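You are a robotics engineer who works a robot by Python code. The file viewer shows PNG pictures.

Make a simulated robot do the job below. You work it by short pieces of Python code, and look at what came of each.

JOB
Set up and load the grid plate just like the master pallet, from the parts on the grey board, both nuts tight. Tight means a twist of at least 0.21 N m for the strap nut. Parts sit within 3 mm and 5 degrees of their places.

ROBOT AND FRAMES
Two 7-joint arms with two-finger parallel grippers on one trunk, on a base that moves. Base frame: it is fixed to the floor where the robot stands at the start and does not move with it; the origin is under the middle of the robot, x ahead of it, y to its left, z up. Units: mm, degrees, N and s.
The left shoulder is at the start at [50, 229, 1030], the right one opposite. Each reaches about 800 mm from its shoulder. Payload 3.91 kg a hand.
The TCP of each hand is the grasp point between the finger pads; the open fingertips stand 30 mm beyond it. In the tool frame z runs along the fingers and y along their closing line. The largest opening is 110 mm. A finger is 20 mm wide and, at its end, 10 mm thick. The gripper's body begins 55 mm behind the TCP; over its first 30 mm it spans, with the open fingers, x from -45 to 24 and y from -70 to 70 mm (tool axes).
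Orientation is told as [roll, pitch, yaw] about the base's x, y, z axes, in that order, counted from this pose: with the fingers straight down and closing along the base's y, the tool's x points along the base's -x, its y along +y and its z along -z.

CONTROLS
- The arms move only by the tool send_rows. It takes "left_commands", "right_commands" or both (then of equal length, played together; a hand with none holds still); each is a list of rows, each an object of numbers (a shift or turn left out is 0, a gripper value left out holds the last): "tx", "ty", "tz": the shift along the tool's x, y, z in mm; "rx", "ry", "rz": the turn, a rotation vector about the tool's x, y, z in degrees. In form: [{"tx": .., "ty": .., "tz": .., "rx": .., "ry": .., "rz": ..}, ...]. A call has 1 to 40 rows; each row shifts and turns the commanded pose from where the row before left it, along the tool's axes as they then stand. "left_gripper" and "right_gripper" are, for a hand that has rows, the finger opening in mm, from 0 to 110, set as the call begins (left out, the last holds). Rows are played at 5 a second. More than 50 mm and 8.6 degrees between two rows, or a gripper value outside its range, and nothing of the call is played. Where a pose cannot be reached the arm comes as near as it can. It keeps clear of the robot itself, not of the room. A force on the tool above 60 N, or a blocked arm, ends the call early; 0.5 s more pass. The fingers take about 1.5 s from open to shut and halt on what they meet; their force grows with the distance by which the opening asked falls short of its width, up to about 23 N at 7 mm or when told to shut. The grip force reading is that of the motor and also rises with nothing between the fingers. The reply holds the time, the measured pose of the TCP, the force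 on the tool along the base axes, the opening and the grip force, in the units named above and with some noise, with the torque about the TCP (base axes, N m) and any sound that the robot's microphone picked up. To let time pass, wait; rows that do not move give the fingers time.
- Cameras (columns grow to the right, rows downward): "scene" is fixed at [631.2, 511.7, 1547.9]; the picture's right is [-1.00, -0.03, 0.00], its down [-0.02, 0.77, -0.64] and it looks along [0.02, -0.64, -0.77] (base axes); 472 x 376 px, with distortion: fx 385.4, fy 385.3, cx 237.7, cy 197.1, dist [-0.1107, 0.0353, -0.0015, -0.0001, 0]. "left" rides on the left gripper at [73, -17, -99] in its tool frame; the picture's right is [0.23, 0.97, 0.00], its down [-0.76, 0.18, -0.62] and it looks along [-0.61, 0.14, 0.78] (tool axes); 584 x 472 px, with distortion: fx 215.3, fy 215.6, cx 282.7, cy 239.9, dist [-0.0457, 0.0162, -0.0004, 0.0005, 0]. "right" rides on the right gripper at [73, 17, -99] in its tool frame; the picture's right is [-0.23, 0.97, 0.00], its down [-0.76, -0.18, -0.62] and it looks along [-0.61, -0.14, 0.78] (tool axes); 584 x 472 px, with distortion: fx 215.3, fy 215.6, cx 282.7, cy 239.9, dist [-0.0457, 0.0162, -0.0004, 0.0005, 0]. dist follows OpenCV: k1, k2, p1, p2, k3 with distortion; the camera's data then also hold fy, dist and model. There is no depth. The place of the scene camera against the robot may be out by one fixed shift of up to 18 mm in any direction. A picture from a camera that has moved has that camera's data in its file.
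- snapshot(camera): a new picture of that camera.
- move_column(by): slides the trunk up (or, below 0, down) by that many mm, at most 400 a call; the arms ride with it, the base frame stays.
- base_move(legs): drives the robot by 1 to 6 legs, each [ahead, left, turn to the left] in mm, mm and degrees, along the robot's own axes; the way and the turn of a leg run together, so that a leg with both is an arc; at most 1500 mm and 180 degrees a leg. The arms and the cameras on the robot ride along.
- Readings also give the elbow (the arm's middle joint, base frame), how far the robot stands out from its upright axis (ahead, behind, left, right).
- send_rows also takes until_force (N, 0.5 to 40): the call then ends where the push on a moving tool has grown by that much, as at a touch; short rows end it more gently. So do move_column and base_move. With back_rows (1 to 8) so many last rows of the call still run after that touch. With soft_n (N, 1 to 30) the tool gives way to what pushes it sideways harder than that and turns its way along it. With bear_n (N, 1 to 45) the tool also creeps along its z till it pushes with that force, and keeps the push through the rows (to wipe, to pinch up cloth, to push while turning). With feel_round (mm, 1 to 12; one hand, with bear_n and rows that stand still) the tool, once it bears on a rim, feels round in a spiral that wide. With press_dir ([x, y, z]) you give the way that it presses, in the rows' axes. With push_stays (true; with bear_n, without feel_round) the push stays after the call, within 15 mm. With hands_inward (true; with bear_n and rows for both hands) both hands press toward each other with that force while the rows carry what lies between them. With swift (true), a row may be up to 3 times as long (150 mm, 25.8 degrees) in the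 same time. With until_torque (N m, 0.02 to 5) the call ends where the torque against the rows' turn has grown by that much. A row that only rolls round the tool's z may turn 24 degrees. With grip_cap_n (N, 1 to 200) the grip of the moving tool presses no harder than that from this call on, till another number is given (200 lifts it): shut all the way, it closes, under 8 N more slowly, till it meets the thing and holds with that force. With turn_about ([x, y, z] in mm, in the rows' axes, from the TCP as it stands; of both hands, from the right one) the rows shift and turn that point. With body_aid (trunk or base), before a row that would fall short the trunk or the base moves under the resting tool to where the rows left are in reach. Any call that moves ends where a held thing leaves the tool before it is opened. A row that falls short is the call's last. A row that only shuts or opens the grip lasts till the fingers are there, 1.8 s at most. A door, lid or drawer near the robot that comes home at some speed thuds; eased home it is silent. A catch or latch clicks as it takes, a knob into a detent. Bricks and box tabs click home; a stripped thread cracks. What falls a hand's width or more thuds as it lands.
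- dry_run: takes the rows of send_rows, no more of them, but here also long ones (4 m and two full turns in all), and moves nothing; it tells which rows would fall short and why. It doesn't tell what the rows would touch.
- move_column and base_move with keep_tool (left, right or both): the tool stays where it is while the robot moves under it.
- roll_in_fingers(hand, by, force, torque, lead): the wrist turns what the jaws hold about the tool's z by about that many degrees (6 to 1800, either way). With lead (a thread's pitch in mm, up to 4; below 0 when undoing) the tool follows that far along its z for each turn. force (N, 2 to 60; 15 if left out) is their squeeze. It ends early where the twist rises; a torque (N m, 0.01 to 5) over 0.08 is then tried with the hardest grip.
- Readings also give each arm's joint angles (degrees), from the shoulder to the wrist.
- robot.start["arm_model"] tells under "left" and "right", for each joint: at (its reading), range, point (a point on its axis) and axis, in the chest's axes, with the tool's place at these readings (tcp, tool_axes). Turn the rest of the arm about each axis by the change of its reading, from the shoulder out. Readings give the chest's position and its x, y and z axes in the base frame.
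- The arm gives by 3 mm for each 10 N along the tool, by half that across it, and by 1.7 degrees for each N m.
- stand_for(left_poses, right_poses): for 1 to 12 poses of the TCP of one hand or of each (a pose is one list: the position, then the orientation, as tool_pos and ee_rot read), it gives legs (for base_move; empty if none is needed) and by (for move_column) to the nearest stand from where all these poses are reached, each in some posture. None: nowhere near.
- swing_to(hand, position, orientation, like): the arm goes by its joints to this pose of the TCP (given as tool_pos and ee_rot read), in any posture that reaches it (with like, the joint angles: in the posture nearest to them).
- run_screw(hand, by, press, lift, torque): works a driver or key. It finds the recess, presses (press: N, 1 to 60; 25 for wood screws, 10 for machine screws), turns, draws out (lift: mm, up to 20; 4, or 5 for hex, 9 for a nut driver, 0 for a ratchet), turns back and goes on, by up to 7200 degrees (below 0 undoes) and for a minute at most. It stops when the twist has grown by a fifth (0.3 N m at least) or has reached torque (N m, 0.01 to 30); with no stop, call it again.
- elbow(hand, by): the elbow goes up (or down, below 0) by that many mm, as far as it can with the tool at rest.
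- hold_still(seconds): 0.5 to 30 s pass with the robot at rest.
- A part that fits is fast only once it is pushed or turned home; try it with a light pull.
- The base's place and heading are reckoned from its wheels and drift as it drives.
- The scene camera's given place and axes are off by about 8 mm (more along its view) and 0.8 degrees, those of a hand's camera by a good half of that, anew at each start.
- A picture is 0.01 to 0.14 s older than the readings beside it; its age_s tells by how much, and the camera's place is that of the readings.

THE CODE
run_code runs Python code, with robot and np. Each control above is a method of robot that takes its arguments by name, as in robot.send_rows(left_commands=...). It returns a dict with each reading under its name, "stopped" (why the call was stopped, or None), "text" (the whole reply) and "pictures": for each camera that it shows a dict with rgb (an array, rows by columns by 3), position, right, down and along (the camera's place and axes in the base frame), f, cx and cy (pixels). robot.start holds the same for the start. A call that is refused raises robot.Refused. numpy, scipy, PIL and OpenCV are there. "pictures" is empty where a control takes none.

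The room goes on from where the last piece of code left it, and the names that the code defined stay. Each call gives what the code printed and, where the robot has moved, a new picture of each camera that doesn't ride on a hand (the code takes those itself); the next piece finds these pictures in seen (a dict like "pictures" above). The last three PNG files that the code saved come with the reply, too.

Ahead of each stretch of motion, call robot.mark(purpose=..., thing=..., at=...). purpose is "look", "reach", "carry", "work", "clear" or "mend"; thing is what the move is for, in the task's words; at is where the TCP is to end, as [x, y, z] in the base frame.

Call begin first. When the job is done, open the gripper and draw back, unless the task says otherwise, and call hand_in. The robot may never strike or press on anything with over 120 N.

Request:
begin()

```text
The code runs in /workdir/runs/start0.
clock: 0.0
left_tool_pos: [479.1, 186.2, 1069.4]
left_ee_rot: [0.1, 0.0, -0.1]
left_force: [0.6, -0.1, -0.4]
left_wrist_torque: [0.05, 0.02, 0.01]
left_opening: 110.3
left_finger_force: 0.0
left_joint angles: [110.2, 34.2, -77.9, 81.5, 104.5, -115.2, 52.5]
left_elbow: [298.8, 389.0, 1126.8]
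right_tool_pos: [324.9, -137.9, 1069.2]
right_ee_rot: [0.0, 0.1, 0.0]
right_force: [-0.6, 0.3, -0.4]
right_wrist_torque: [0.01, 0.01, -0.01]
right_opening: 110.1
right_finger_force: 0.1
right_joint angles: [109.2, 37.5, -65.3, 113.3, -58.9, 115.2, -93.6]
right_elbow: [290.1, -402.8, 1121.0]
trunk travel left (down, up): [-250.0, 253.0]
robot x, y, heading: [-2.2, 0.6, 0.2]
stands out: [527.0, 295.0, 456.0, 471.0]
chest position: [0.4, -0.4, 1029.7]
chest axes: [[1.0, 0.0, 0.0], [0.0, 1.0, 0.0], [0.0, 0.0, 1.0]]
at 0 s; pictures: scene
```

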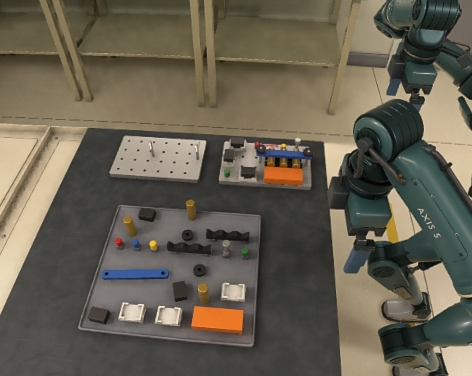

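```python
from PIL import Image
import cv2, json
print(robot.start.keys())
print(robot.start['text'] if 'text' in robot.start else '')
print(robot.start['arm_model'])
def save(a,name,s=1,box=None):
    im=Image.fromarray(a)
    if box: im=im.crop(box)
    if s!=1: im=im.resize((int(im.width*s),int(im.height*s)),Image.BICUBIC)
    im.save(name)
sc=robot.snapshot(camera='scene')
print(sc.keys())
print({k:v for k,v in sc['pictures']['scene'].items() if k!='rgb'})
S0=sc['pictures']['scene']
save(S0['rgb'],'s.png',5,(60,120,330,360))
L0=robot.snapshot(camera='left')['pictures']['left']
R0=robot.snapshot(camera='right')['pictures']['right']
save(L0['rgb'],'l.png',2);save(R0['rgb'],'r.png',2)
print({k:v for k,v in L0.items() if k!='rgb'})
print({k:v for k,v in R0.items() if k!='rgb'})
```

```text
dict_keys(['stopped', 'text', 'clock', 'left_tool_pos', 'left_ee_rot', 'left_force', 'left_wrist_torque', 'left_opening', 'left_finger_force', 'left_joint angles', 'left_elbow', 'right_tool_pos', 'right_ee_rot', 'right_force', 'right_wrist_torque', 'right_opening', 'right_finger_force', 'right_joint angles', 'right_elbow', 'trunk travel left (down, up)', 'robot x, y, heading', 'stands out', 'chest position', 'chest axes', 'pictures', 'arm_model'])
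clock: 0.0
left_tool_pos: [479.1, 186.2, 1069.4]
left_ee_rot: [0.1, 0.0, -0.1]
left_force: [0.6, -0.1, -0.4]
left_wrist_torque: [0.05, 0.02, 0.01]
left_opening: 110.3
left_finger_force: 0.0
left_joint angles: [110.2, 34.2, -77.9, 81.5, 104.5, -115.2, 52.5]
left_elbow: [298.8, 389.0, 1126.8]
right_tool_pos: [324.9, -137.9, 1069.2]
right_ee_rot: [0.0, 0.1, 0.0]
right_force: [-0.6, 0.3, -0.4]
right_wrist_torque: [0.01, 0.01, -0.01]
right_opening: 110.1
right_finger_force: 0.1
right_joint angles: [109.2, 37.5, -65.3, 113.3, -58.9, 115.2, -93.6]
right_elbow: [290.1, -402.8, 1121.0]
trunk travel left (down, up): [-250.0, 253.0]
robot x, y, heading: [-2.2, 0.6, 0.2]
stands out: [527.0, 295.0, 456.0, 471.0]
chest position: [0.4, -0.4, 1029.7]
chest axes: [[1.0, 0.0, 0.0], [0.0, 1.0, 0.0], [0.0, 0.0, 1.0]]
{'left': {'at': [110.24, 34.18, -77.86, 81.52, 104.48, -115.17, 52.46], 'range': [[-66.0, 170.0], [-23.0, 147.0], [-147.0, 147.0], [2.0, 144.0], [-164.0, 164.0], [-115.0, 115.0], [-172.0, 172.0]], 'point': [[50.0, 164.6, 0.0], [50.0, 229.0, 0.0], [122.2, 281.2, 26.6], [299.5, 387.0, 96.5], [366.5, 331.6, 141.8], [479.2, 185.3, 228.6], [479.1, 185.3, 173.6]], 'axis': [[0.0, -1.0, 0.0], [-0.346, 0.0, 0.9382], [-0.7762, -0.5617, -0.2862], [0.449, -0.174, -0.8764], [-0.5521, 0.7172, -0.4252], [-0.7925, -0.6099, 0.0002], [0.0002, 0.0001, 1.0]], 'slides': [False, False, False, False, False, False, False], 'tcp': [479.1, 185.3, 38.6], 'tool_axes': [[-1.0, -0.0007, 0.0002], [-0.0007, 1.0, -0.0001], [-0.0002, -0.0001, -1.0]]}, 'right': {'at': [109.16, 37.5, -65.35, 113.31, -58.9, 115.16, -93.64], 'range': [[-66.0, 170.0], [-23.0, 147.0], [-147.0, 147.0], [2.0, 144.0], [-164.0, 164.0], [-115.0, 115.0], [-172.0, 172.0]], 'point': [[50.0, -164.6, 0.0], [50.0, -229.0, 0.0], [119.7, -285.6,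 24.2], [290.0, -403.3, 92.2], [312.4, -322.1, 142.4], [324.2, -137.9, 229.2], [324.2, -137.8, 174.2]], 'axis': [[0.0, -1.0, 0.0], [0.3281, 0.0, -0.9446], [0.7494, -0.6088, 0.2603], [-0.5381, -0.3309, 0.7752], [0.0578, 0.9031, 0.4256], [-0.998, 0.0636, 0.0007], [-0.0006, 0.0005, -1.0]], 'slides': [False, False, False, False, False, False, False], 'tcp': [324.1, -137.8, 39.2], 'tool_axes': [[-1.0, 0.0002, 0.0006], [0.0002, 1.0, 0.0005], [-0.0006, 0.0005, -1.0]]}}
dict_keys(['stopped', 'text', 'taken', 'pictures'])
{'position': array([ 631.2,  511.7, 1547.9]), 'right': array([-0.9996, -0.0284,  0.    ]), 'down': array([-0.0219,  0.77  , -0.6376]), 'along': array([ 0.0181, -0.6374, -0.7703]), 'f': 385.4, 'cx': 237.7, 'cy': 197.1, 'fy': 385.3, 'dist': array([-1.107e-01,  3.530e-02, -1.500e-03, -1.000e-04,  0.000e+00]), 'model': 'radial', 'age_s': 0.044}
{'position': array([ 407.2,  167.5, 1167.5]), 'right': array([-2.265e-01,  9.740e-01,  2.000e-04]), 'down': array([0.7617, 0.1769, 0.6232]), 'along': array([ 0.607 ,  0.1414, -0.782 ]), 'f': 215.3, 'cx': 282.7, 'cy': 239.9, 'fy': 215.6, 'dist': array([-0.0457,  0.0162, -0.0004,  0.0005,  0.    ]), 'model': 'radial', 'age_s': 0.023}
{'position': array([ 252.2, -120.7, 1168.6]), 'right': array([ 2.281e-01,  9.736e-01, -1.000e-04]), 'down': array([ 0.7618, -0.1784,  0.6227]), 'along': array([ 0.6064, -0.142 , -0.7824]), 'f': 215.3, 'cx': 282.7, 'cy': 239.9, 'fy': 215.6, 'dist': array([-0.0457,  0.0162, -0.0004,  0.0005,  0.    ]), 'model': 'radial', 'age_s': 0.046}
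at 0 s; pictures: s.png, l.png, r.png
```

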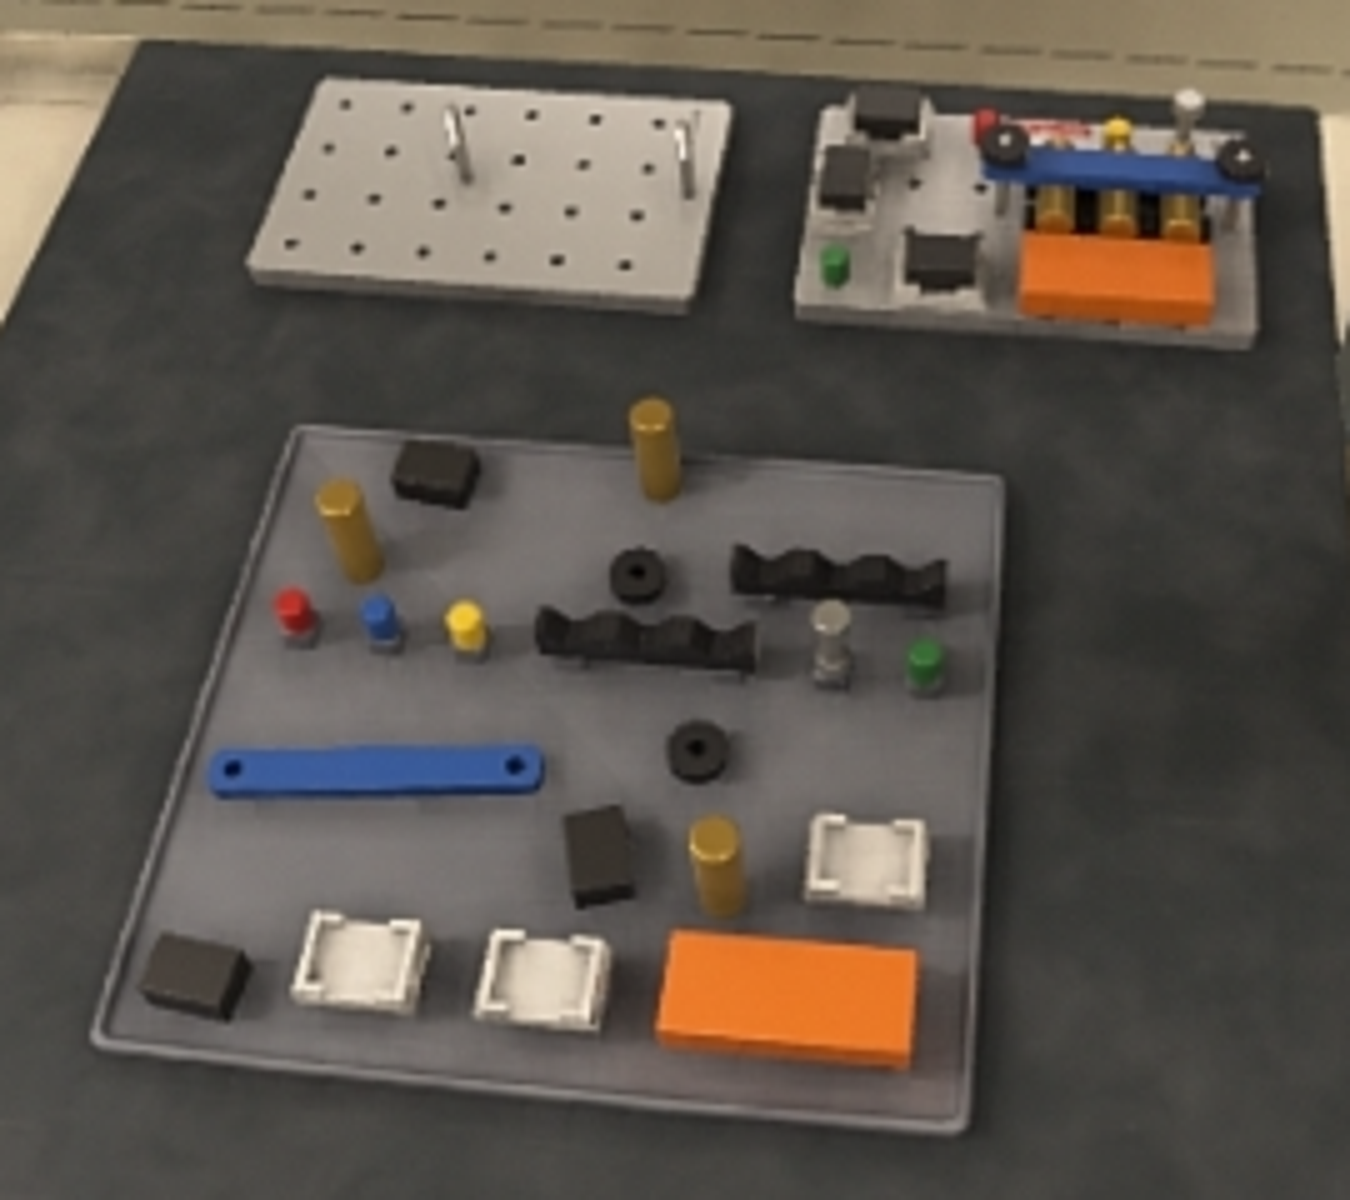

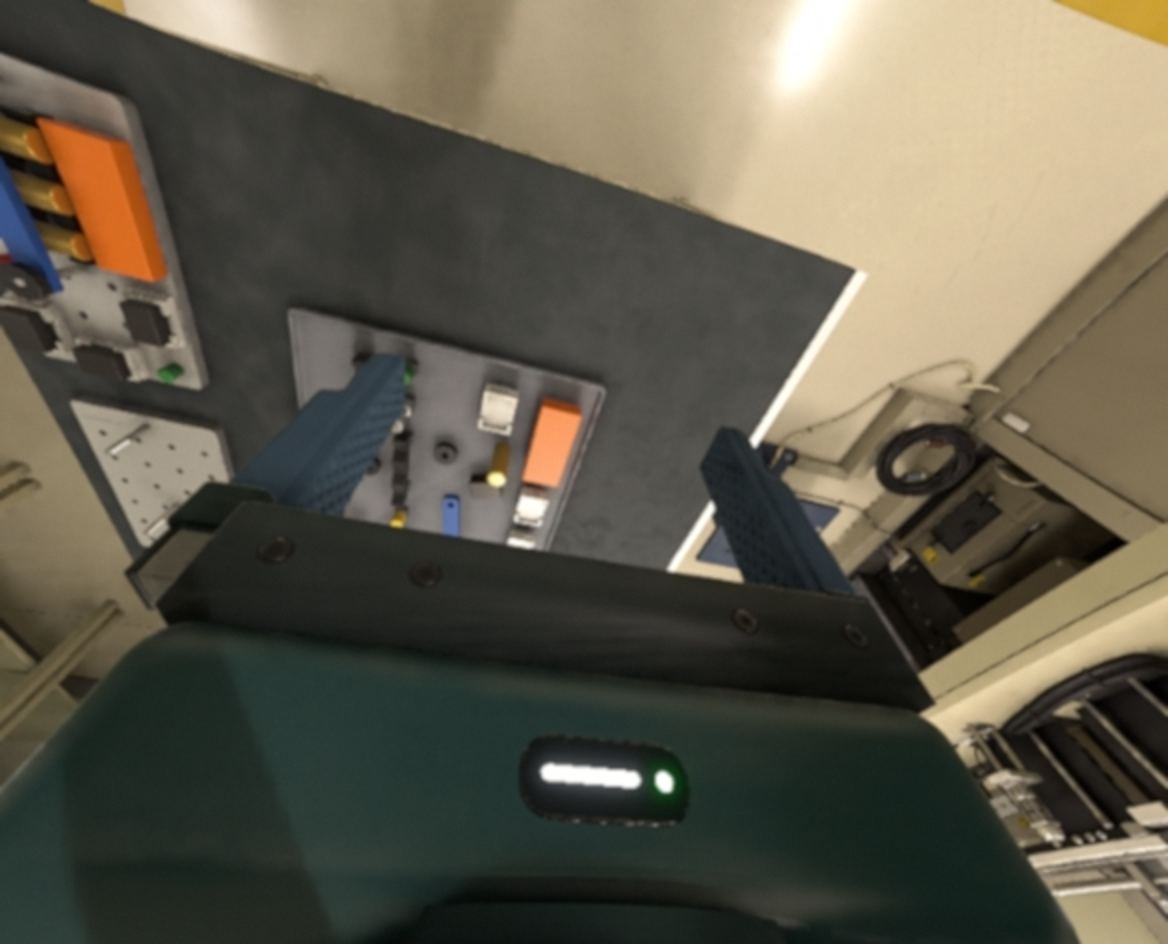

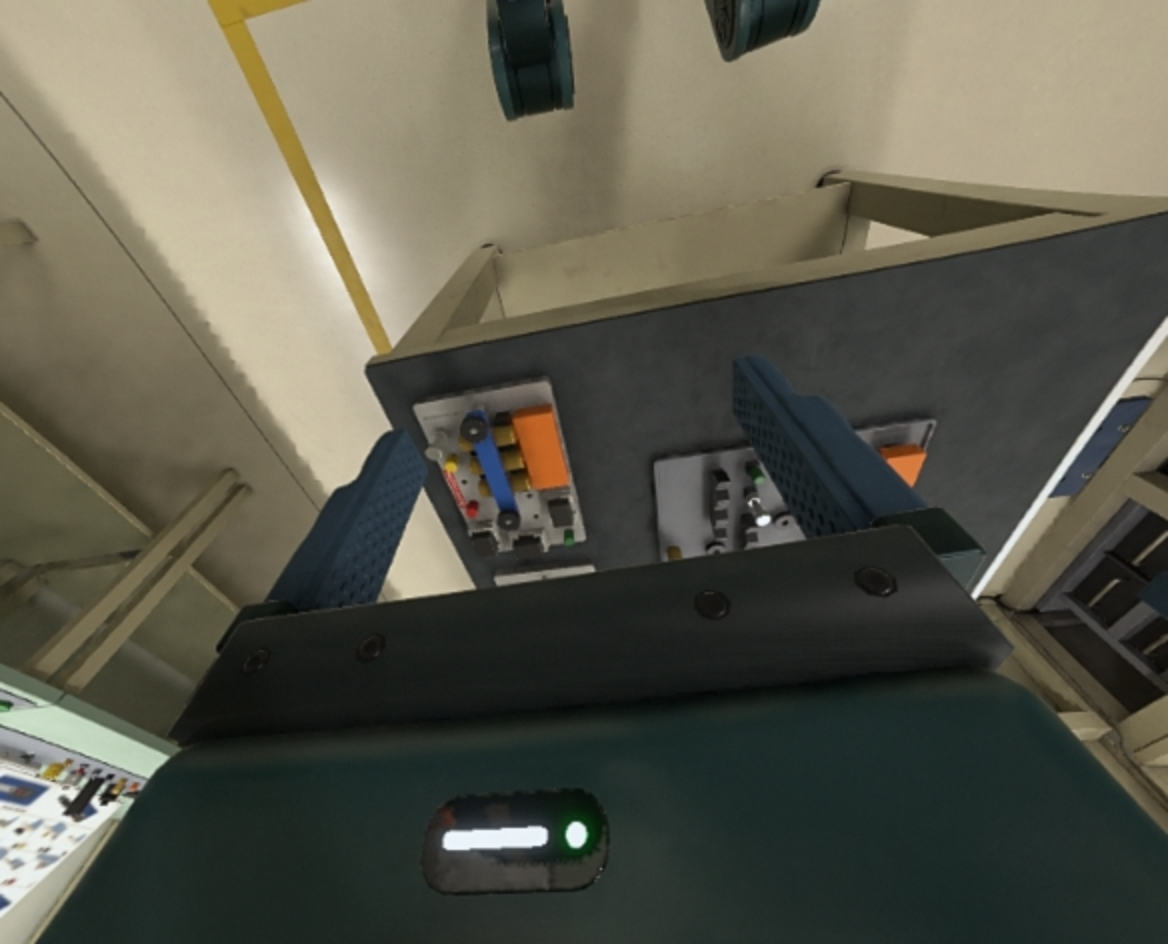

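```python
from scipy.spatial.transform import Rotation as Rot
from scipy.optimize import least_squares
def snap(cam,n=6):
    ps=[robot.snapshot(camera=cam)['pictures'][cam] for i in range(n)]
    p=dict(ps[-1]); p['rgb']=np.clip(np.mean([q['rgb'].astype(float) for q in ps],0)+.5,0,255).astype(np.uint8)
    for k in ('position','right','down','along'):
        p[k]=np.mean([q[k] for q in ps],0)
    return p
def KM(p): return np.array([[p['f'],0,p['cx']],[0,p['fy'],p['cy']],[0,0,1.]])
def RM(p):
    R=np.array([p['right'],p['down'],p['along']],float).T
    U,s,Vt=np.linalg.svd(R); return U@Vt
def ray(p,uv):
    x=cv2.undistortPointsIter(np.array([[uv]],float),KM(p),np.array(p['dist'],float),None,None,(cv2.TERM_CRITERIA_COUNT|cv2.TERM_CRITERIA_EPS,50,1e-9))[0,0]
    d=RM(p)@np.array([x[0],x[1],1]); return d/np.linalg.norm(d)
def onz(p,uv,z):
    d=ray(p,uv); return p['position']+d*(z-p['position'][2])/d[2]
def proj(p,X):
    X=np.asarray(X,float); sh=X.shape[:-1]
    c=(X.reshape(-1,3)-p['position'])@RM(p)
    x=c[:,0]/c[:,2]; y=c[:,1]/c[:,2]; k1,k2,p1,p2,k3=p['dist']; r2=x*x+y*y
    f=1+k1*r2+k2*r2*r2+k3*r2**3
    xd=x*f+2*p1*x*y+p2*(r2+2*x*x); yd=y*f+p1*(r2+2*y*y)+2*p2*x*y
    return np.stack([xd*p['f']+p['cx'],yd*p['fy']+p['cy']],-1).reshape(sh+(2,))
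def tri(obs):
    A=np.zeros((3,3));b=np.zeros(3)
    for p,uv in obs:
        d=ray(p,uv);M=np.eye(3)-np.outer(d,d);A+=M;b+=M@p['position']
    X=np.linalg.solve(A,b)
    return X,[np.round(proj(p,X)-uv,1) for p,uv in obs]
def crop(p,box,s,name,grid=0,gamma=1):
    a=p['rgb'] if isinstance(p,dict) else p
    if gamma!=1: a=(255*(a/255.)**gamma).astype(np.uint8)
    im=Image.fromarray(a).crop(box); im=im.resize((im.width*s,im.height*s),Image.BICUBIC); im.save(name)
S0=snap('scene',12);L0=snap('left',8);R0=snap('right',8)
crop(S0,(205,125,325,200),11,'a.png',gamma=.8)
crop(R0,(195,180,305,300),9,'b.png',gamma=.8)
crop(L0,(0,20,130,290),5,'c.png',gamma=.8)
def f(uv,s,o=(0,0)): return ((uv[0]+.5)/s-.5+o[0],(uv[1]+.5)/s-.5+o[1])
print(tri([(S0,f((1003,478),5,(60,120))),(L0,f((290,309),2)),(R0,f((655,461),2))]))
print(tri([(S0,f((968,1130),5,(60,120))),(L0,f((605,386),2)),(R0,f((936,420),2))]))
print(tri([(S0,f((1255,335),5,(60,120))),(L0,f((130,98),2)),(R0,f((548,379),2))]))
print(tri([(S0,f((797,303),5,(60,120))),(L0,f((203,387),2)),(R0,f((585,541),2))]))
print(tri([(S0,(324,142)),(R0,f((366,368),2))]))
```

```text
(array([589.95623373, -83.1653188 , 736.47580311]), [array([-0.2,  5. ]), array([-7.6, -3.1]), array([0.9, 2.2])])
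(array([603.46757449, 250.4296371 , 736.57454776]), [array([1.3, 2.9]), array([-2.9, -0.9]), array([1. , 1.5])])
(array([ 450.81252968, -184.96101298,  734.31453434]), [array([-0.9,  5.5]), array([-17.3,  -8.7]), array([1.1, 1.3])])
(array([ 704.52168669, -196.72777927,  739.31968919]), [array([-0.3,  5.6]), array([-8.9, -0.8]), array([0.5, 1.1])])
(array([ 388.48203685, -371.21183564,  748.19669566]), [array([0.9, 1.4]), array([-1.2,  2.2])])
at 0 s; pictures: a.png, b.png, c.png
```

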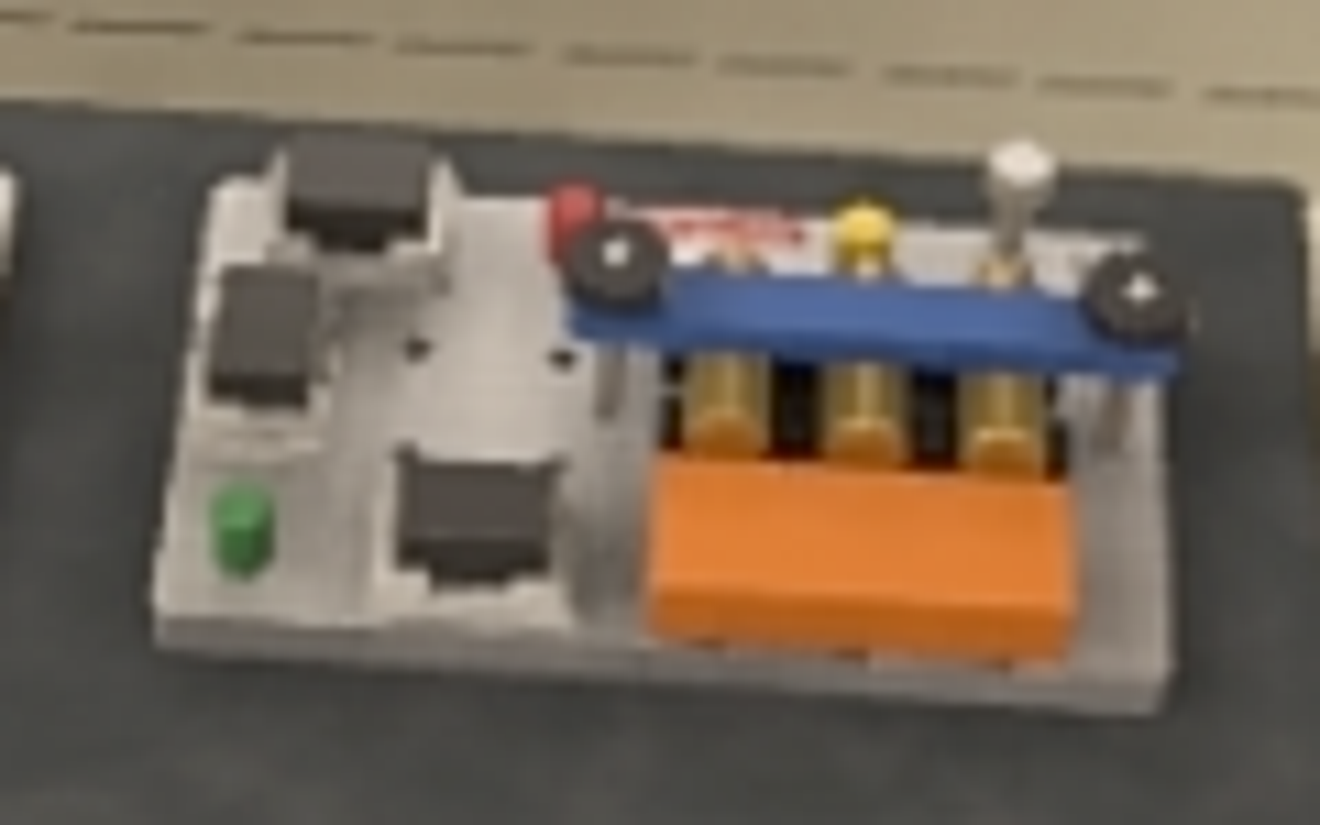

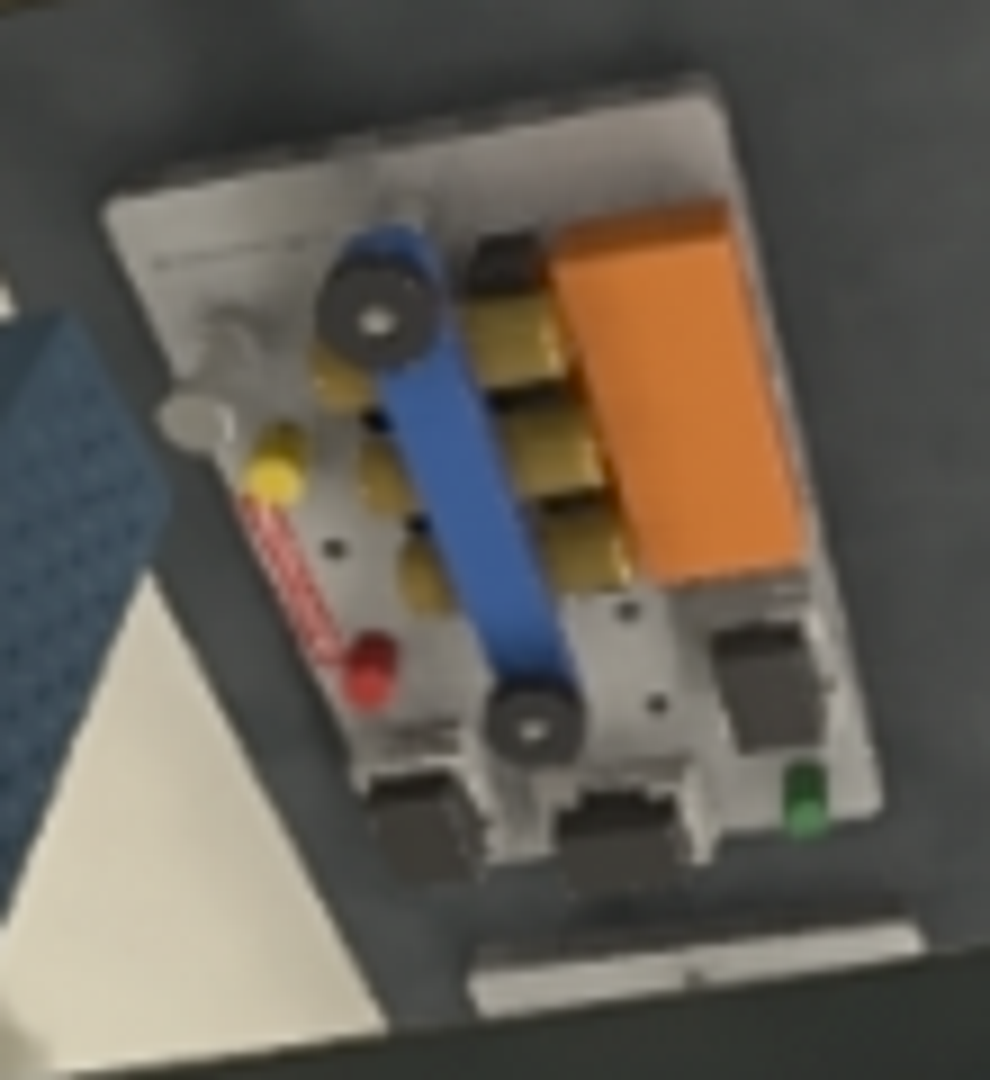

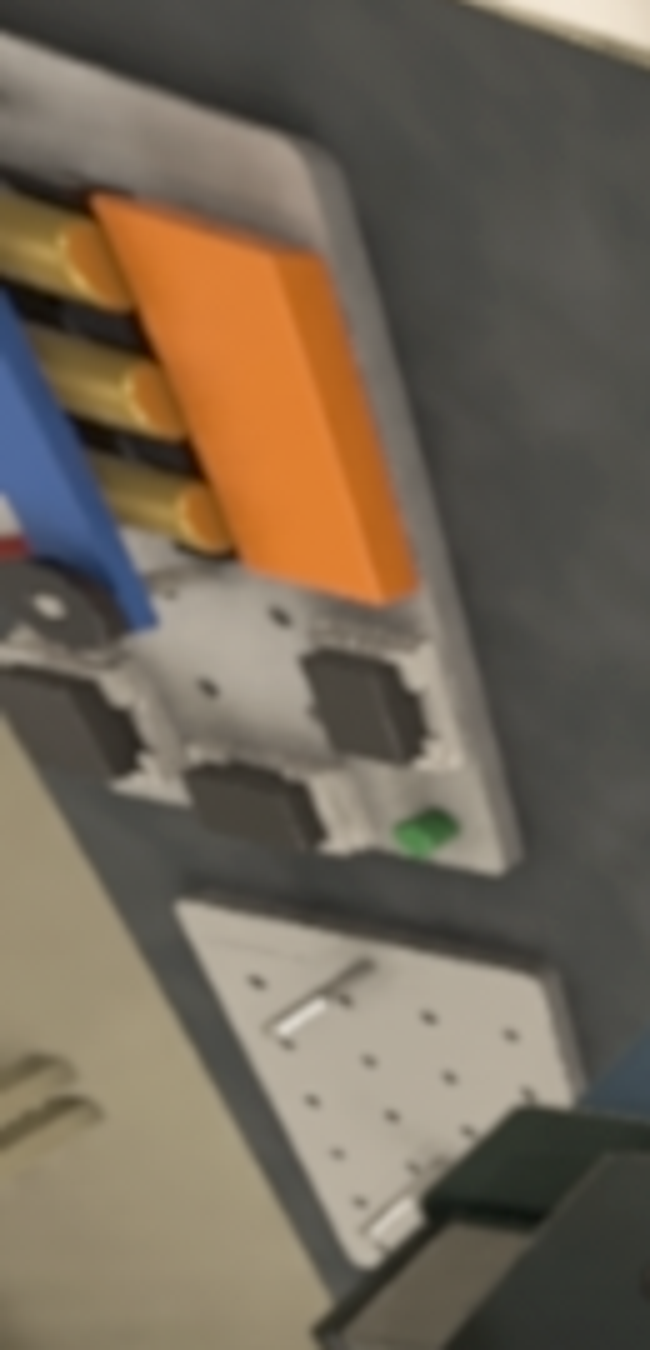

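```python
pts={'b1':((1003,478),(290,309),(655,461)),'b2':((968,1130),(605,386),(936,420)),'m1':((1255,335),(130,98),(548,379)),'m2':((797,303),(203,387),(585,541))}
for k,(s,l,r) in pts.items():
    s=f(s,5,(60,120));l=f(l,2);r=f(r,2)
    print(k,'LR',tri([(L0,l),(R0,r)]));print('  SR',tri([(S0,s),(R0,r)]));print('  SL',tri([(S0,s),(L0,l)]))
crop(S0,(0,0,472,376),3,'a.png')
crop(R0,(0,0,584,320),2,'b.png')
```

```text
b1 LR (array([603.17097435, -82.75322087, 710.8668081 ]), [array([ 0.2, -0.4]), array([-0.1,  0.3])])
  SR (array([585.30909394, -89.05759133, 741.63437319]), [array([1.7, 2.1]), array([-1.4,  2.4])])
  SL (array([587.48696389, -66.11581056, 763.61046423]), [array([1.3, 4.1]), array([-6. ,  1.9])])
b2 LR (array([611.30242805, 260.56828453, 720.43502138]), [array([ 0., -0.]), array([-0.,  0.])])
  SR (array([603.06374175, 246.34252178, 735.20201897]), [array([1.5, 1.2]), array([-1.2,  1.4])])
  SL (array([602.9370183 , 251.73239808, 747.84350788]), [array([1.7, 1.8]), array([-1.9,  1.4])])
m1 LR (array([ 459.87210061, -190.37468522,  702.5890127 ]), [array([-0.5,  0.9]), array([ 0.2, -0.7])])
  SR (array([ 446.06289659, -188.24842021,  747.79190858]), [array([1.4, 1.5]), array([-1.2,  2.4])])
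  SL (array([ 454.64726796, -148.15822617,  778.59793061]), [array([1.3, 5.3]), array([-13.3,   0.1])])
m2 LR (array([ 722.73217473, -200.66077834,  713.62284406]), [array([-0.7,  0.9]), array([ 0.2, -0.9])])
  SR (array([ 699.96107187, -201.6282498 ,  747.16836195]), [array([1.3, 2.5]), array([-1.4,  2.4])])
  SL (array([ 700.82457529, -184.86507182,  753.77867394]), [array([0.5, 5.4]), array([-8.2,  1.8])])
at 0 s; pictures: a.png, b.png
```

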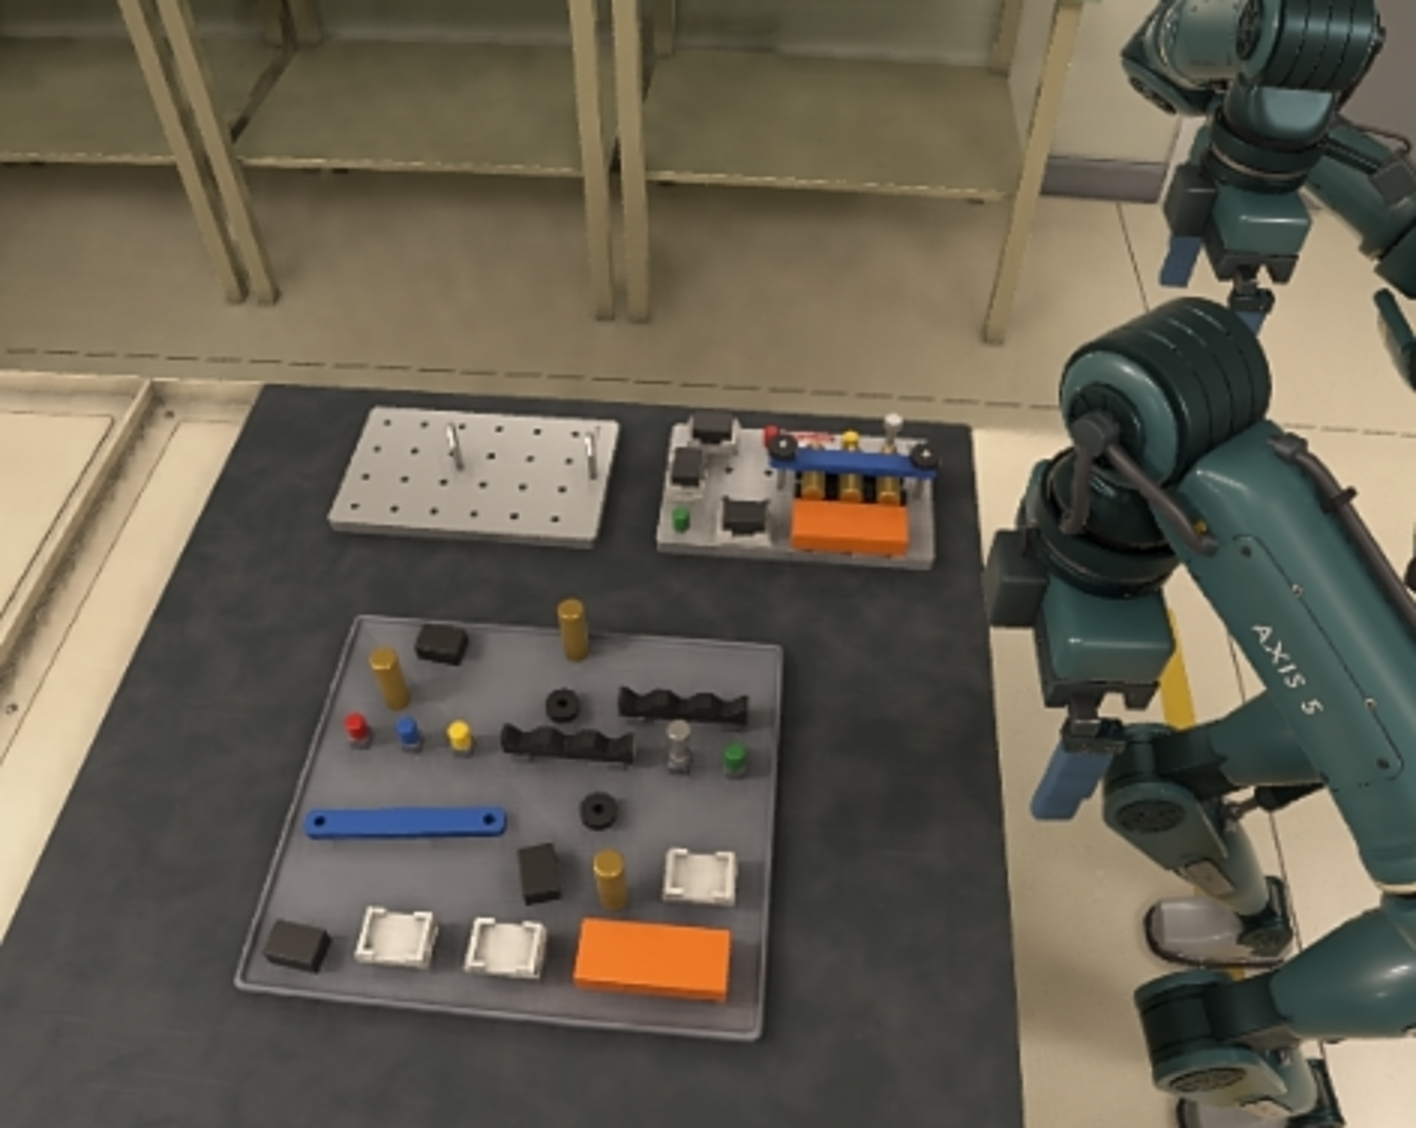

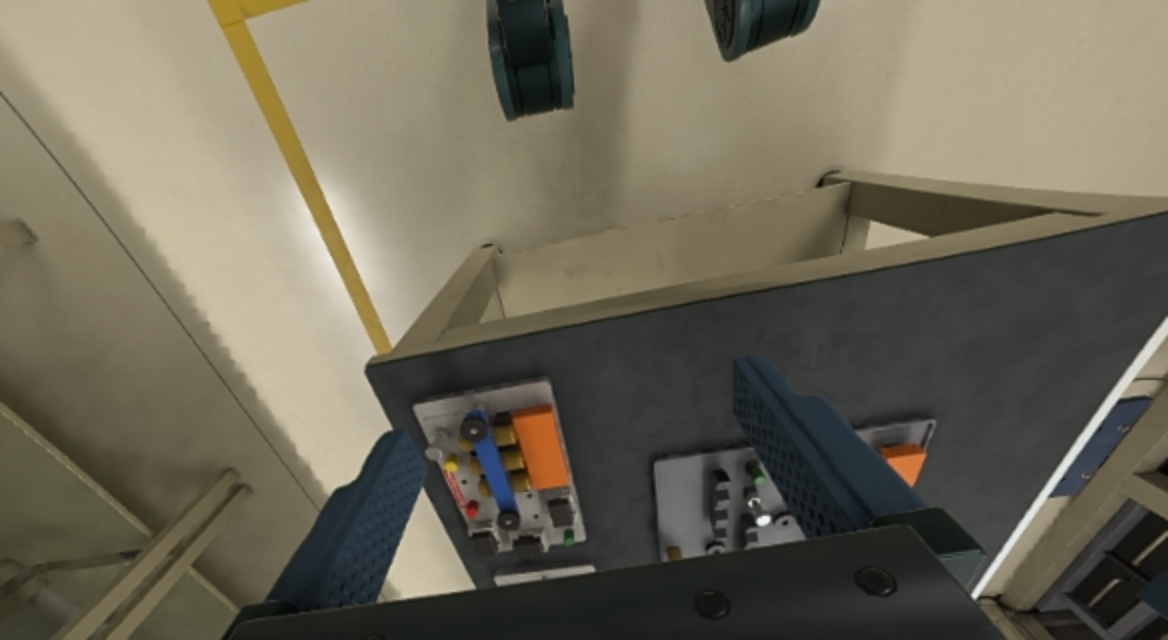

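```python
def adj(p,v):
    q=dict(p); R=Rot.from_rotvec(np.radians(v[3:6])).as_matrix()@RM(p)
    q['position']=p['position']+v[:3]; q['right'],q['down'],q['along']=R.T; return q
P5=lambda u:f(u,5,(60,120)); P2=lambda u:f(u,2); P3=lambda u:f(u,3)
PLc=lambda u:f(u,5,(0,20)); PRc=lambda u:f(u,9,(195,180)); PSc=lambda u:f(u,11,(205,125))
ob={'b1':[('S',P5((1003,478))),('L',P2((290,309))),('R',P2((655,461)))],
'b2':[('S',P5((968,1130))),('L',P2((605,386))),('R',P2((936,420)))],
'green':[('S',PSc((243,500))),('L',PLc((412,838))),('R',PRc((806,815)))],
'nutL':[('S',PSc((617,252))),('L',PLc((49,606))),('R',PRc((533,728)))],
'nutR':[('S',PSc((1138,290))),('R',PRc((377,318)))],
'h1':[('S',PSc((415,347))),('L',PLc((208,688))),('R',PRc((657,704)))] and [('L',PLc((208,688))),('R',PRc((657,704))),('S',PSc((415,347)))],
'h2':[('L',PLc((280,616))),('R',PRc((627,610)))],
'o1':[('S',PSc((1077,603))),('L',PLc((277,255))),('R',PRc((730,228)))],
'o2':[('S',PSc((652,585))),('L',PLc((383,603))),('R',PRc((806,567)))],
'o3':[('S',PSc((1066,480))),('L',PLc((92,196))),('R',PRc((551,259)))],
'tc':[('S',P3((972,424))),('R',P2((366,368)))],
}
del ob['h1'],ob['h2']
C0={'S':S0,'L':L0,'R':R0}
keys=list(ob)
X0=np.array([tri([(C0[c],u) for c,u in ob[k]])[0] for k in keys])
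def res(v):
    C={c:adj(C0[c],v[6*i:6*i+6]) for i,c in enumerate('SLR')}
    X=v[18:].reshape(-1,3); r=[]
    for k,x in zip(keys,X):
        for c,u in ob[k]: r+=list((proj(C[c],x)-u)/.5)
    r+=list(v[:3]/10)+list(v[3:6]/.6)+list(v[6:9]/3)+list(v[9:12]/.35)+list(v[12:15]/3)+list(v[15:18]/.35)
    return np.array(r)
o=least_squares(res,np.r_[np.zeros(18),X0.ravel()],loss='soft_l1')
np.set_printoptions(precision=1,suppress=True,linewidth=150)
print(o.x[:18].reshape(3,6)); 
for k,x in zip(keys,o.x[18:].reshape(-1,3)): print(k,x)
print(o.fun)
SA=adj(S0,o.x[:6]);LA=adj(L0,o.x[6:12]);RA=adj(R0,o.x[12:18])
zt=o.x[18:].reshape(-1,3)[-1,2]
for n,u in dict(tc1=(972,424),tc2=(263,385),te=(1024,1120),te2=(0,945)).items(): print(n,onz(SA,P3(u),zt))
for n,u in dict(leg1=(994,343),leg2=(637,321),leg3=(265,304),foot=(1145,930),footb=(1290,960),frame=(150,380)).items(): print(n,onz(SA,P3(u),0))
print('table corner left',onz(LA,P2((862,273)),zt))
print('legs',onz(RA,P2((490,246)),0),onz(RA,P2((828,174)),0))
print('knee',tri([(SA,P3((1110,790))),(RA,P2((535,118)))]))
```

```text
[[ 4.2  7.7 -8.4  0.8  0.   0.7]
 [-1.1 -0.4  2.4 -0.1  0.  -0.2]
 [ 0.7 -0.1 -1.4 -0.1 -0.  -0. ]]
b1 [600.8 -84.2 714.6]
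b2 [613.3 260.5 717. ]
green [ 697.  -222.1  736.8]
nutL [ 603.  -278.2  776.9]
nutR [ 468.6 -273.8  773.6]
o1 [ 485.  -192.4  736.9]
o2 [ 592.2 -197.3  739. ]
o3 [ 483.4 -239.6  736.8]
tc [ 399.3 -392.7  703.6]
[-0.1  0.4 -0.  -0.6 -0.   0.9  0.1 -0.2  0.2  0.4 -0.1 -0.3  0.2  0.7 -0.1  0.  -0.2  0.4 -0.1 -0.5  0.   0.   0.1 -0.3 -0.3 -0.6  0.2 -0.4 -0.3
  2.3 -0.3 -0.2  0.1  0.3 -0.  -0.5 -0.1  0.5  0.2 -1.5  0.7 -0.1  0.3 -0.1 -0.3  0.5 -0.1 -0.1  0.  -0.1  0.4  0.8 -0.8  1.3  0.   1.2 -0.4 -0.1
  0.8 -0.2  0.1 -0.5  0.2 -0.  -0.5 -0.3 -0.1 -0.1]
tc1 [ 399.2 -392.5  703.6]
tc2 [1175.2 -427.3  703.6]
te [428.9 309.1 703.6]
te2 [1202.2  221.3  703.6]
leg1 [  127.5 -1411.8     0. ]
leg2 [  879.8 -1450.4     0. ]
leg3 [ 1706.  -1491.1     0. ]
foot [  53.5 -130.6    0. ]
footb [-147.6  -88.4    0. ]
frame [ 1878.3 -1235.1     0. ]
table corner left [438.1 483.2 703.6]
legs [ 405.2 -349.     0. ] [436.  439.9   0. ]
knee (array([ 206.4, -155.4,  359.2]), [array([-1.9, -1. ]), array([ 0.7, -3.1])])
at 0 s; pictures: none, as the robot has not moved
```

```python
ZB=712
parts0={'blkA':((437,462),ZB+16),'blkB':((598,847),ZB+16),'blkC':((196,966),ZB+16),
'cylA':((652,413),ZB+55),'cylB':((338,495),ZB+55),'cylC':((714,836),ZB+55),
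'nutA':((636,570),ZB+12),'nutB':((697,747),ZB+12),'vA':((838,568),ZB+22),'vB':((646,630),ZB+22),
'red':((292,602),ZB+28),'blue':((379,607),ZB+28),'yellow':((465,615),ZB+28),'steel':((831,617),ZB+50),'green':((925,652),ZB+28),
'strap':((375,767),ZB+15),'nestA':((868,853),ZB+18),'nestB':((362,955),ZB+18),'nestC':((544,973),ZB+18),'orange':((787,988),ZB+25)}
PW0={k:onz(SA,P5(u),z) for k,(u,z) in parts0.items()}
for k,v in PW0.items(): print(k,v)
ZP=722
for u in [(345,104),(658,123),(291,243),(625,264),(466,180),(689,194),(320,78),(732,102),(247,265),(692,295)]: print(u,onz(SA,P5(u),ZP))
print('master');
for u in [(822,104),(1245,131),(796,303),(1256,330)]: print(u,onz(SA,P5(u),ZP))
def sf(l=None,r=None):
    try:
        kw={}
        if l: kw['left_poses']=l
        if r: kw['right_poses']=r
        a=robot.stand_for(**kw); print(a['text'])
    except robot.Refused as e: print('ref',e)
sf(r=[[900,-320,760,0,0,90]])
sf(l=[[900,-320,760,0,0,90]])
sf(r=[[900,-320,760,0,0,90],[850,200,760,0,0,90]])
sf(l=[[800,-320,760,0,0,90],[1000,-320,760,0,0,90],[680,210,760,0,0,90]])
sf(l=[[800,-320,760,0,0,90],[1000,-320,760,0,0,90],[680,210,760,0,0,90],[970,210,760,0,0,90],[640,30,760,0,0,90]])
```

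```text
blkA [899.2 -73.  728. ]
blkB [784.9 141.8 728. ]
blkC [957.  209.2 728. ]
cylA [781.8 -80.2 767. ]
cylB [932.6 -22.1 767. ]
cylC [727.7 152.4 767. ]
nutA [786.3 -12.6 724. ]
nutB [745.3  86.3 724. ]
vA [683.6 -11.6 734. ]
vB [775.3  28.6 734. ]
red [951.9  24.6 740. ]
blue [907.7  25.3 740. ]
yellow [864.2  27.9 740. ]
steel [683.6  34.7 762. ]
green [638.7  39.  740. ]
strap [896.2 106.  727. ]
nestA [661.4 140.2 730. ]
nestB [882.8 200.3 730. ]
nestC [800.6 204.  730. ]
orange [693.1 208.4 737. ]
(345, 104) [1012.5 -351.5  722. ]
(658, 123) [ 813.7 -340.7  722. ]
(291, 243) [1018.1 -232.3  722. ]
(625, 264) [ 818.9 -223.   722. ]
(466, 180) [ 923.6 -287.4  722. ]
(689, 194) [ 788.  -280.5  722. ]
(320, 78) [1034.1 -374.9  722. ]
(732, 102) [ 769.9 -361.2  722. ]
(247, 265) [1040.1 -214.1  722. ]
(692, 295) [ 777.7 -200.8  722. ]
master
(822, 104) [ 714.  -361.5  722. ]
(1245, 131) [ 453.3 -348.5  722. ]
(796, 303) [ 718.3 -197.1  722. ]
(1256, 330) [ 459.5 -187.5  722. ]
legs: [[375.0, -750.0, 0.0], [0.0, 0.0, 90.0]]
by: 0.0
legs: [[450.0, -750.0, 0.0]]
by: 0.0
legs: None
by: None
legs: None
by: None
legs: None
by: None
at 0 s; pictures: scene
```

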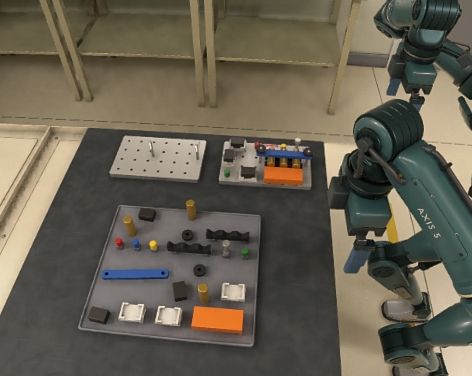

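```python
import time
for y in (-100,-50,0,50,100,150,200):
    t=time.time()
    print('y',y,end=' ');sf(l=[[900,-320,760,0,0,90],[850,y,760,0,0,90]])
for k in ('nestA','orange','nestB','blkC','strap'):
    print(k,end=' ');sf(l=[list(PW0[k][:2])+[760,0,0,0]])
print('tilt')
for pit in (-20,-35,-50):
    print(pit,end=' '); sf(l=[[900,-320,760,0,0,90],[850,210,750,0,pit,90]])
```

```text
y -100 legs: [[600.0, -750.0, 0.0]]
by: 0.0
y -50 legs: [[675.0, -750.0, 0.0]]
by: 0.0
y 0 legs: [[750.0, -750.0, 0.0]]
by: 0.0
y 50 legs: [[750.0, -750.0, 0.0]]
by: 0.0
y 100 legs: None
by: None
y 150 legs: None
by: None
y 200 legs: None
by: None
nestA legs: [[75.0, 0.0, 0.0], [0.0, 0.0, -15.0]]
by: 0.0
orange legs: [[75.0, 0.0, 0.0], [0.0, 0.0, -30.0]]
by: 0.0
nestB legs: [[75.0, 225.0, 0.0], [0.0, 0.0, -90.0]]
by: -100.0
blkC legs: [[675.0, 825.0, 0.0], [0.0, 0.0, -90.0]]
by: -100.0
strap legs: None
by: None
tilt
-20 legs: None
by: None
-35 legs: None
by: None
-50 legs: None
by: None
at 0 s; pictures: scene
```

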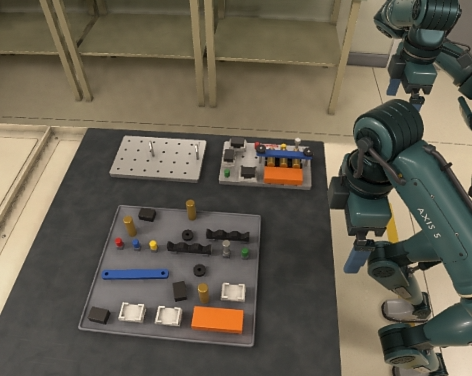

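```python
AM=robot.start['arm_model']
RD=np.diag([-1.,1,-1])
def Rof(rpy): return Rot.from_euler('xyz',rpy,degrees=True).as_matrix()@RD
def rpy(R): return Rot.from_matrix(R@RD.T).as_euler('xyz',degrees=True)
def rod(a,t):
    K=np.array([[0,-a[2],a[1]],[a[2],0,-a[0]],[-a[1],a[0],0]]); return np.eye(3)+np.sin(t)*K+(1-np.cos(t))*K@K
class Arm:
    def __init__(s,h):
        m=AM[h]; s.at=np.array(m['at']); s.rg=np.array(m['range']); s.pt=np.array(m['point']); s.ax=np.array(m['axis']); s.ax/=np.linalg.norm(s.ax,axis=1)[:,None]
        s.tcp=np.array(m['tcp']); s.R0=np.array(m['tool_axes']).T
    def fk(s,q,jac=False):
        R=np.eye(3);t=np.zeros(3);P=[];A=[]
        for i in range(7):
            P.append(R@s.pt[i]+t);A.append(R@s.ax[i])
            Ri=rod(s.ax[i],np.radians(q[i]-s.at[i])); t=t+R@(s.pt[i]-Ri@s.pt[i]); R=R@Ri
        p=R@s.tcp+t; Rt=R@s.R0
        if not jac: return p,Rt,np.array(P)
        A=np.array(A);P=np.array(P)
        return p,Rt,np.vstack([np.cross(A,p-P).T,A.T*200])
    def ik(s,p,R,q0,it=60,marg=3):
        q=np.array(q0,float)
        for i in range(it):
            pp,RR,J=s.fk(q,True)
            e=np.r_[p-pp,Rot.from_matrix(R@RR.T).as_rotvec()*200]
            if np.linalg.norm(e)<.3: break
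            w=np.ones(7)
            for k in range(3):
                Jw=J*w; dq=np.degrees(w*(Jw.T@np.linalg.solve(Jw@Jw.T+100*np.eye(6),e)))
                bad=((q>=s.rg[:,1]-marg-1e-6)&(dq>0))|((q<=s.rg[:,0]+marg+1e-6)&(dq<0))
                if not bad.any(): break
                w[bad]=0
            dq*=min(1,15/np.abs(dq).max()); q=np.clip(q+dq,s.rg[:,0]+marg,s.rg[:,1]-marg)
        return q,np.linalg.norm(e)
AL=Arm('left');AR=Arm('right')
def Rz(a): return rod([0,0,1],np.radians(a))
def Rx(a): return rod([1,0,0],np.radians(a))
def Ry(a): return rod([0,1,0],np.radians(a))
rng=np.random.default_rng(0)
def test(stand,p,R,arm=AL,n=6):
    x,y,h,z=stand; Rb=Rz(h); pc=Rb.T@(np.array(p)-[x,y,z]); Rc=Rb.T@R
    best=None
    for i in range(n):
        q0=arm.at.copy() if i==0 else rng.uniform(arm.rg[:,0],arm.rg[:,1])
        q,e=arm.ik(pc,Rc,q0)
        if best is None or e<best[1]: best=(q,e)
        if e<.5: break
    return best
for st in [(1460,20,120,1030),(1460,-40,100,1030)]:
    print(st)
    for k,v in list(PW0.items())+[('p1',[1012,-351]),('p2',[814,-341]),('p3',[1018,-232])]:
        q,e=test(st,[v[0],v[1],750],Rof([0,0,180]))
        sh=np.array(st[:2])+(Rz(st[2])@[50,229,0])[:2]
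        print(' ',k,round(np.linalg.norm(sh-v[:2])),q,round(e,1))
```

```text
(1460, 20, 120, 1030)
  blkA 338 [  85.1  119.1 -105.1  117.7   82.9  -71.8   59.4] 0.0
  blkB 491 [ 79.2  74.4 -92.7  77.9  89.9 -76.5  63.6] 0.0
  blkC 382 [ 79.3  69.2 -93.8 107.6  82.1 -78.1  99.4] 0.0
  cylA 456 [  86.5  105.7 -104.    88.6   91.4  -72.6   42.6] 0.1
  cylB 306 [  81.4  112.9 -103.   124.7   80.5  -71.    73. ] 0.0
  cylC 548 [ 78.9  65.6 -91.2  56.9  92.3 -78.   51.2] 0.2
  nutA 452 [  82.7   97.7 -100.2   89.7   91.1  -72.6   51.8] 0.2
  nutB 510 [ 79.5  78.7 -94.2  71.6  92.7 -75.6  52.7] 0.0
  vA 555 [ 80.2  81.3 -98.2  54.   99.5 -74.7  31.6] 0.2
  vB 468 [ 81.   90.7 -97.6  85.   91.6 -73.5  54.1] 0.0
  red 295 [  79.2  104.8 -100.5  127.    79.3  -71.7   83.7] 0.2
  blue 338 [ 80.1 102.6 -99.6 117.8  82.7 -72.   76.2] 0.0
  yellow 381 [ 80.7  99.2 -98.8 107.9  85.8 -72.4  69.2] 0.0
  steel 560 [ 79.   75.5 -95.1  51.5  97.8 -76.   35.1] 0.0
  green 605 [ 76.8  56.1 -91.3  11.  100.7 -80.4  14.1] 0.3
  strap 375 [ 79.   87.5 -95.5 109.3  83.9 -74.6  82.6] 0.0
  nestA 606 [  82.7   39.   144.     7.5   41.3   78.5 -164.1] 1.1
  nestB 434 [ 79.3  70.4 -92.7  94.5  85.3 -77.6  84.8] 0.0
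  nestC 505 [ 79.3  65.2 -91.3  73.3  88.8 -78.1  68.4] 0.1
  orange 602 [ 79.3  42.7 -87.8  17.6  92.5 -81.   34.6] 0.1
  p1 375 [  42.5  144.  -123.2  109.4  134.2  -27.3  -15.5] 0.0
  p2 512 [ 105.4  130.8 -104.9   70.8   81.5  -83.8    1.8] 0.0
  p3 284 [  40.8  143.7 -110.9  129.3   97.5  -27.    32.8] 0.0
(1460, -40, 100, 1030)
  blkA 329 [  82.7  142.6 -107.5  119.6   84.1  -68.1   57.3] 0.0
  blkB 473 [  84.7   98.2 -102.2   83.5   92.8  -72.7   64.8] 0.0
  blkC 360 [ 80.   92.  -97.4 112.8  83.4 -73.8 101.7] 0.2
  cylA 447 [  99.7  131.8 -107.    91.1   83.3  -80.5   40.9] 0.0
  cylB 293 [  89.9  138.9 -109.4  127.3   78.   -74.6   70. ] 0.0
  cylC 531 [  83.7   90.  -102.3   64.2   98.4  -73.2   53. ] 0.1
  nutA 440 [  95.   122.9 -107.7   93.    86.5  -76.6   51. ] 0.2
  nutB 495 [  88.6  102.8 -106.    76.9   94.4  -73.1   53.5] 0.0
  vA 543 [  98.6  106.6 -113.3   59.3   95.7  -75.8   32.5] 0.0
  vB 454 [  92.4  115.3 -107.4   89.    89.2  -74.7   54. ] 0.0
  red 279 [  86.   129.6 -108.4  130.1   77.7  -72.1   82.1] 0.0
  blue 323 [  88.1  127.4 -107.5  121.    80.9  -73.2   74.8] 0.0
  yellow 366 [  89.5  123.9 -106.9  111.3   83.8  -73.9   68.3] 0.0
  steel 546 [  93.3  100.3 -112.1   57.8   99.7  -73.8   36.2] 0.2
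  green 591 [  86.3   86.3 -119.5   31.6  119.   -73.1   20.9] 0.1
  strap 357 [  84.   111.1 -103.2  113.5   84.3  -71.9   83.1] 0.0
  nestA 590 [  79.1   78.  -103.2   33.   109.2  -75.3   32.8] 0.2
  nestB 413 [ 81.1  93.7 -98.   99.9  87.6 -73.2  86.6] 0.0
  nestC 486 [ 81.7  89.1 -98.3  79.7  92.9 -73.6  70.3] 0.0
  orange 584 [ 78.6  73.2 -97.2  37.4 102.6 -76.4  42.9] 0.1
  p1 385 [ 48.   81.6 144.  106.9  99.1  80.   68. ] 0.1
  p2 516 [  72.4  143.1 -122.1   69.7  122.7  -57.6   -7.3] 0.0
  p3 289 [ -58.7  -10.1   91.5  128.1 -117.4  105.2 -166.2] 0.1
at 0 s; pictures: none, as the robot has not moved
```

```python
robot.mark(purpose='look',thing='master pallet',at=[830,-565,1069])
r=robot.base_move(legs=[[70,-740,0],[280,-15,0]])
print(r['text'])
L1=snap('left',4);R1=snap('right',4);S1=snap('scene',6)
crop(L1,(0,0,584,320),2,'a.png');crop(R1,(0,0,584,320),2,'b.png');crop(S1,(150,0,472,200),4,'c.png')
```

```text
clock: 8.8
left_tool_pos: [831.0, -584.0, 1068.9]
left_ee_rot: [0.1, 0.0, 0.0]
left_force: [0.3, -0.1, 0.0]
left_wrist_torque: [0.01, 0.0, 0.0]
left_opening: 110.3
left_finger_force: 0.1
left_joint angles: [110.2, 34.2, -77.9, 81.5, 104.5, -115.2, 52.5]
left_elbow: [651.6, -384.8, 1126.8]
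right_tool_pos: [677.2, -908.5, 1068.5]
right_ee_rot: [0.0, 0.1, 0.1]
right_force: [0.6, 0.8, 0.4]
right_wrist_torque: [0.01, 0.0, -0.01]
right_opening: 110.1
right_finger_force: 0.1
right_joint angles: [109.2, 37.5, -65.3, 113.3, -58.9, 115.2, -93.6]
right_elbow: [641.1, -1173.4, 1122.2]
trunk travel left (down, up): [-250.0, 253.0]
robot x, y, heading: [348.9, -772.3, 0.2]
stands out: [527.0, 295.0, 456.0, 471.0]
chest position: [351.3, -771.5, 1030.0]
chest axes: [[1.0, 0.001, -0.0003], [-0.001, 1.0, 0.0001], [0.0003, -0.0001, 1.0]]
at 9 s; pictures: scene, a.png, b.png, c.png
```

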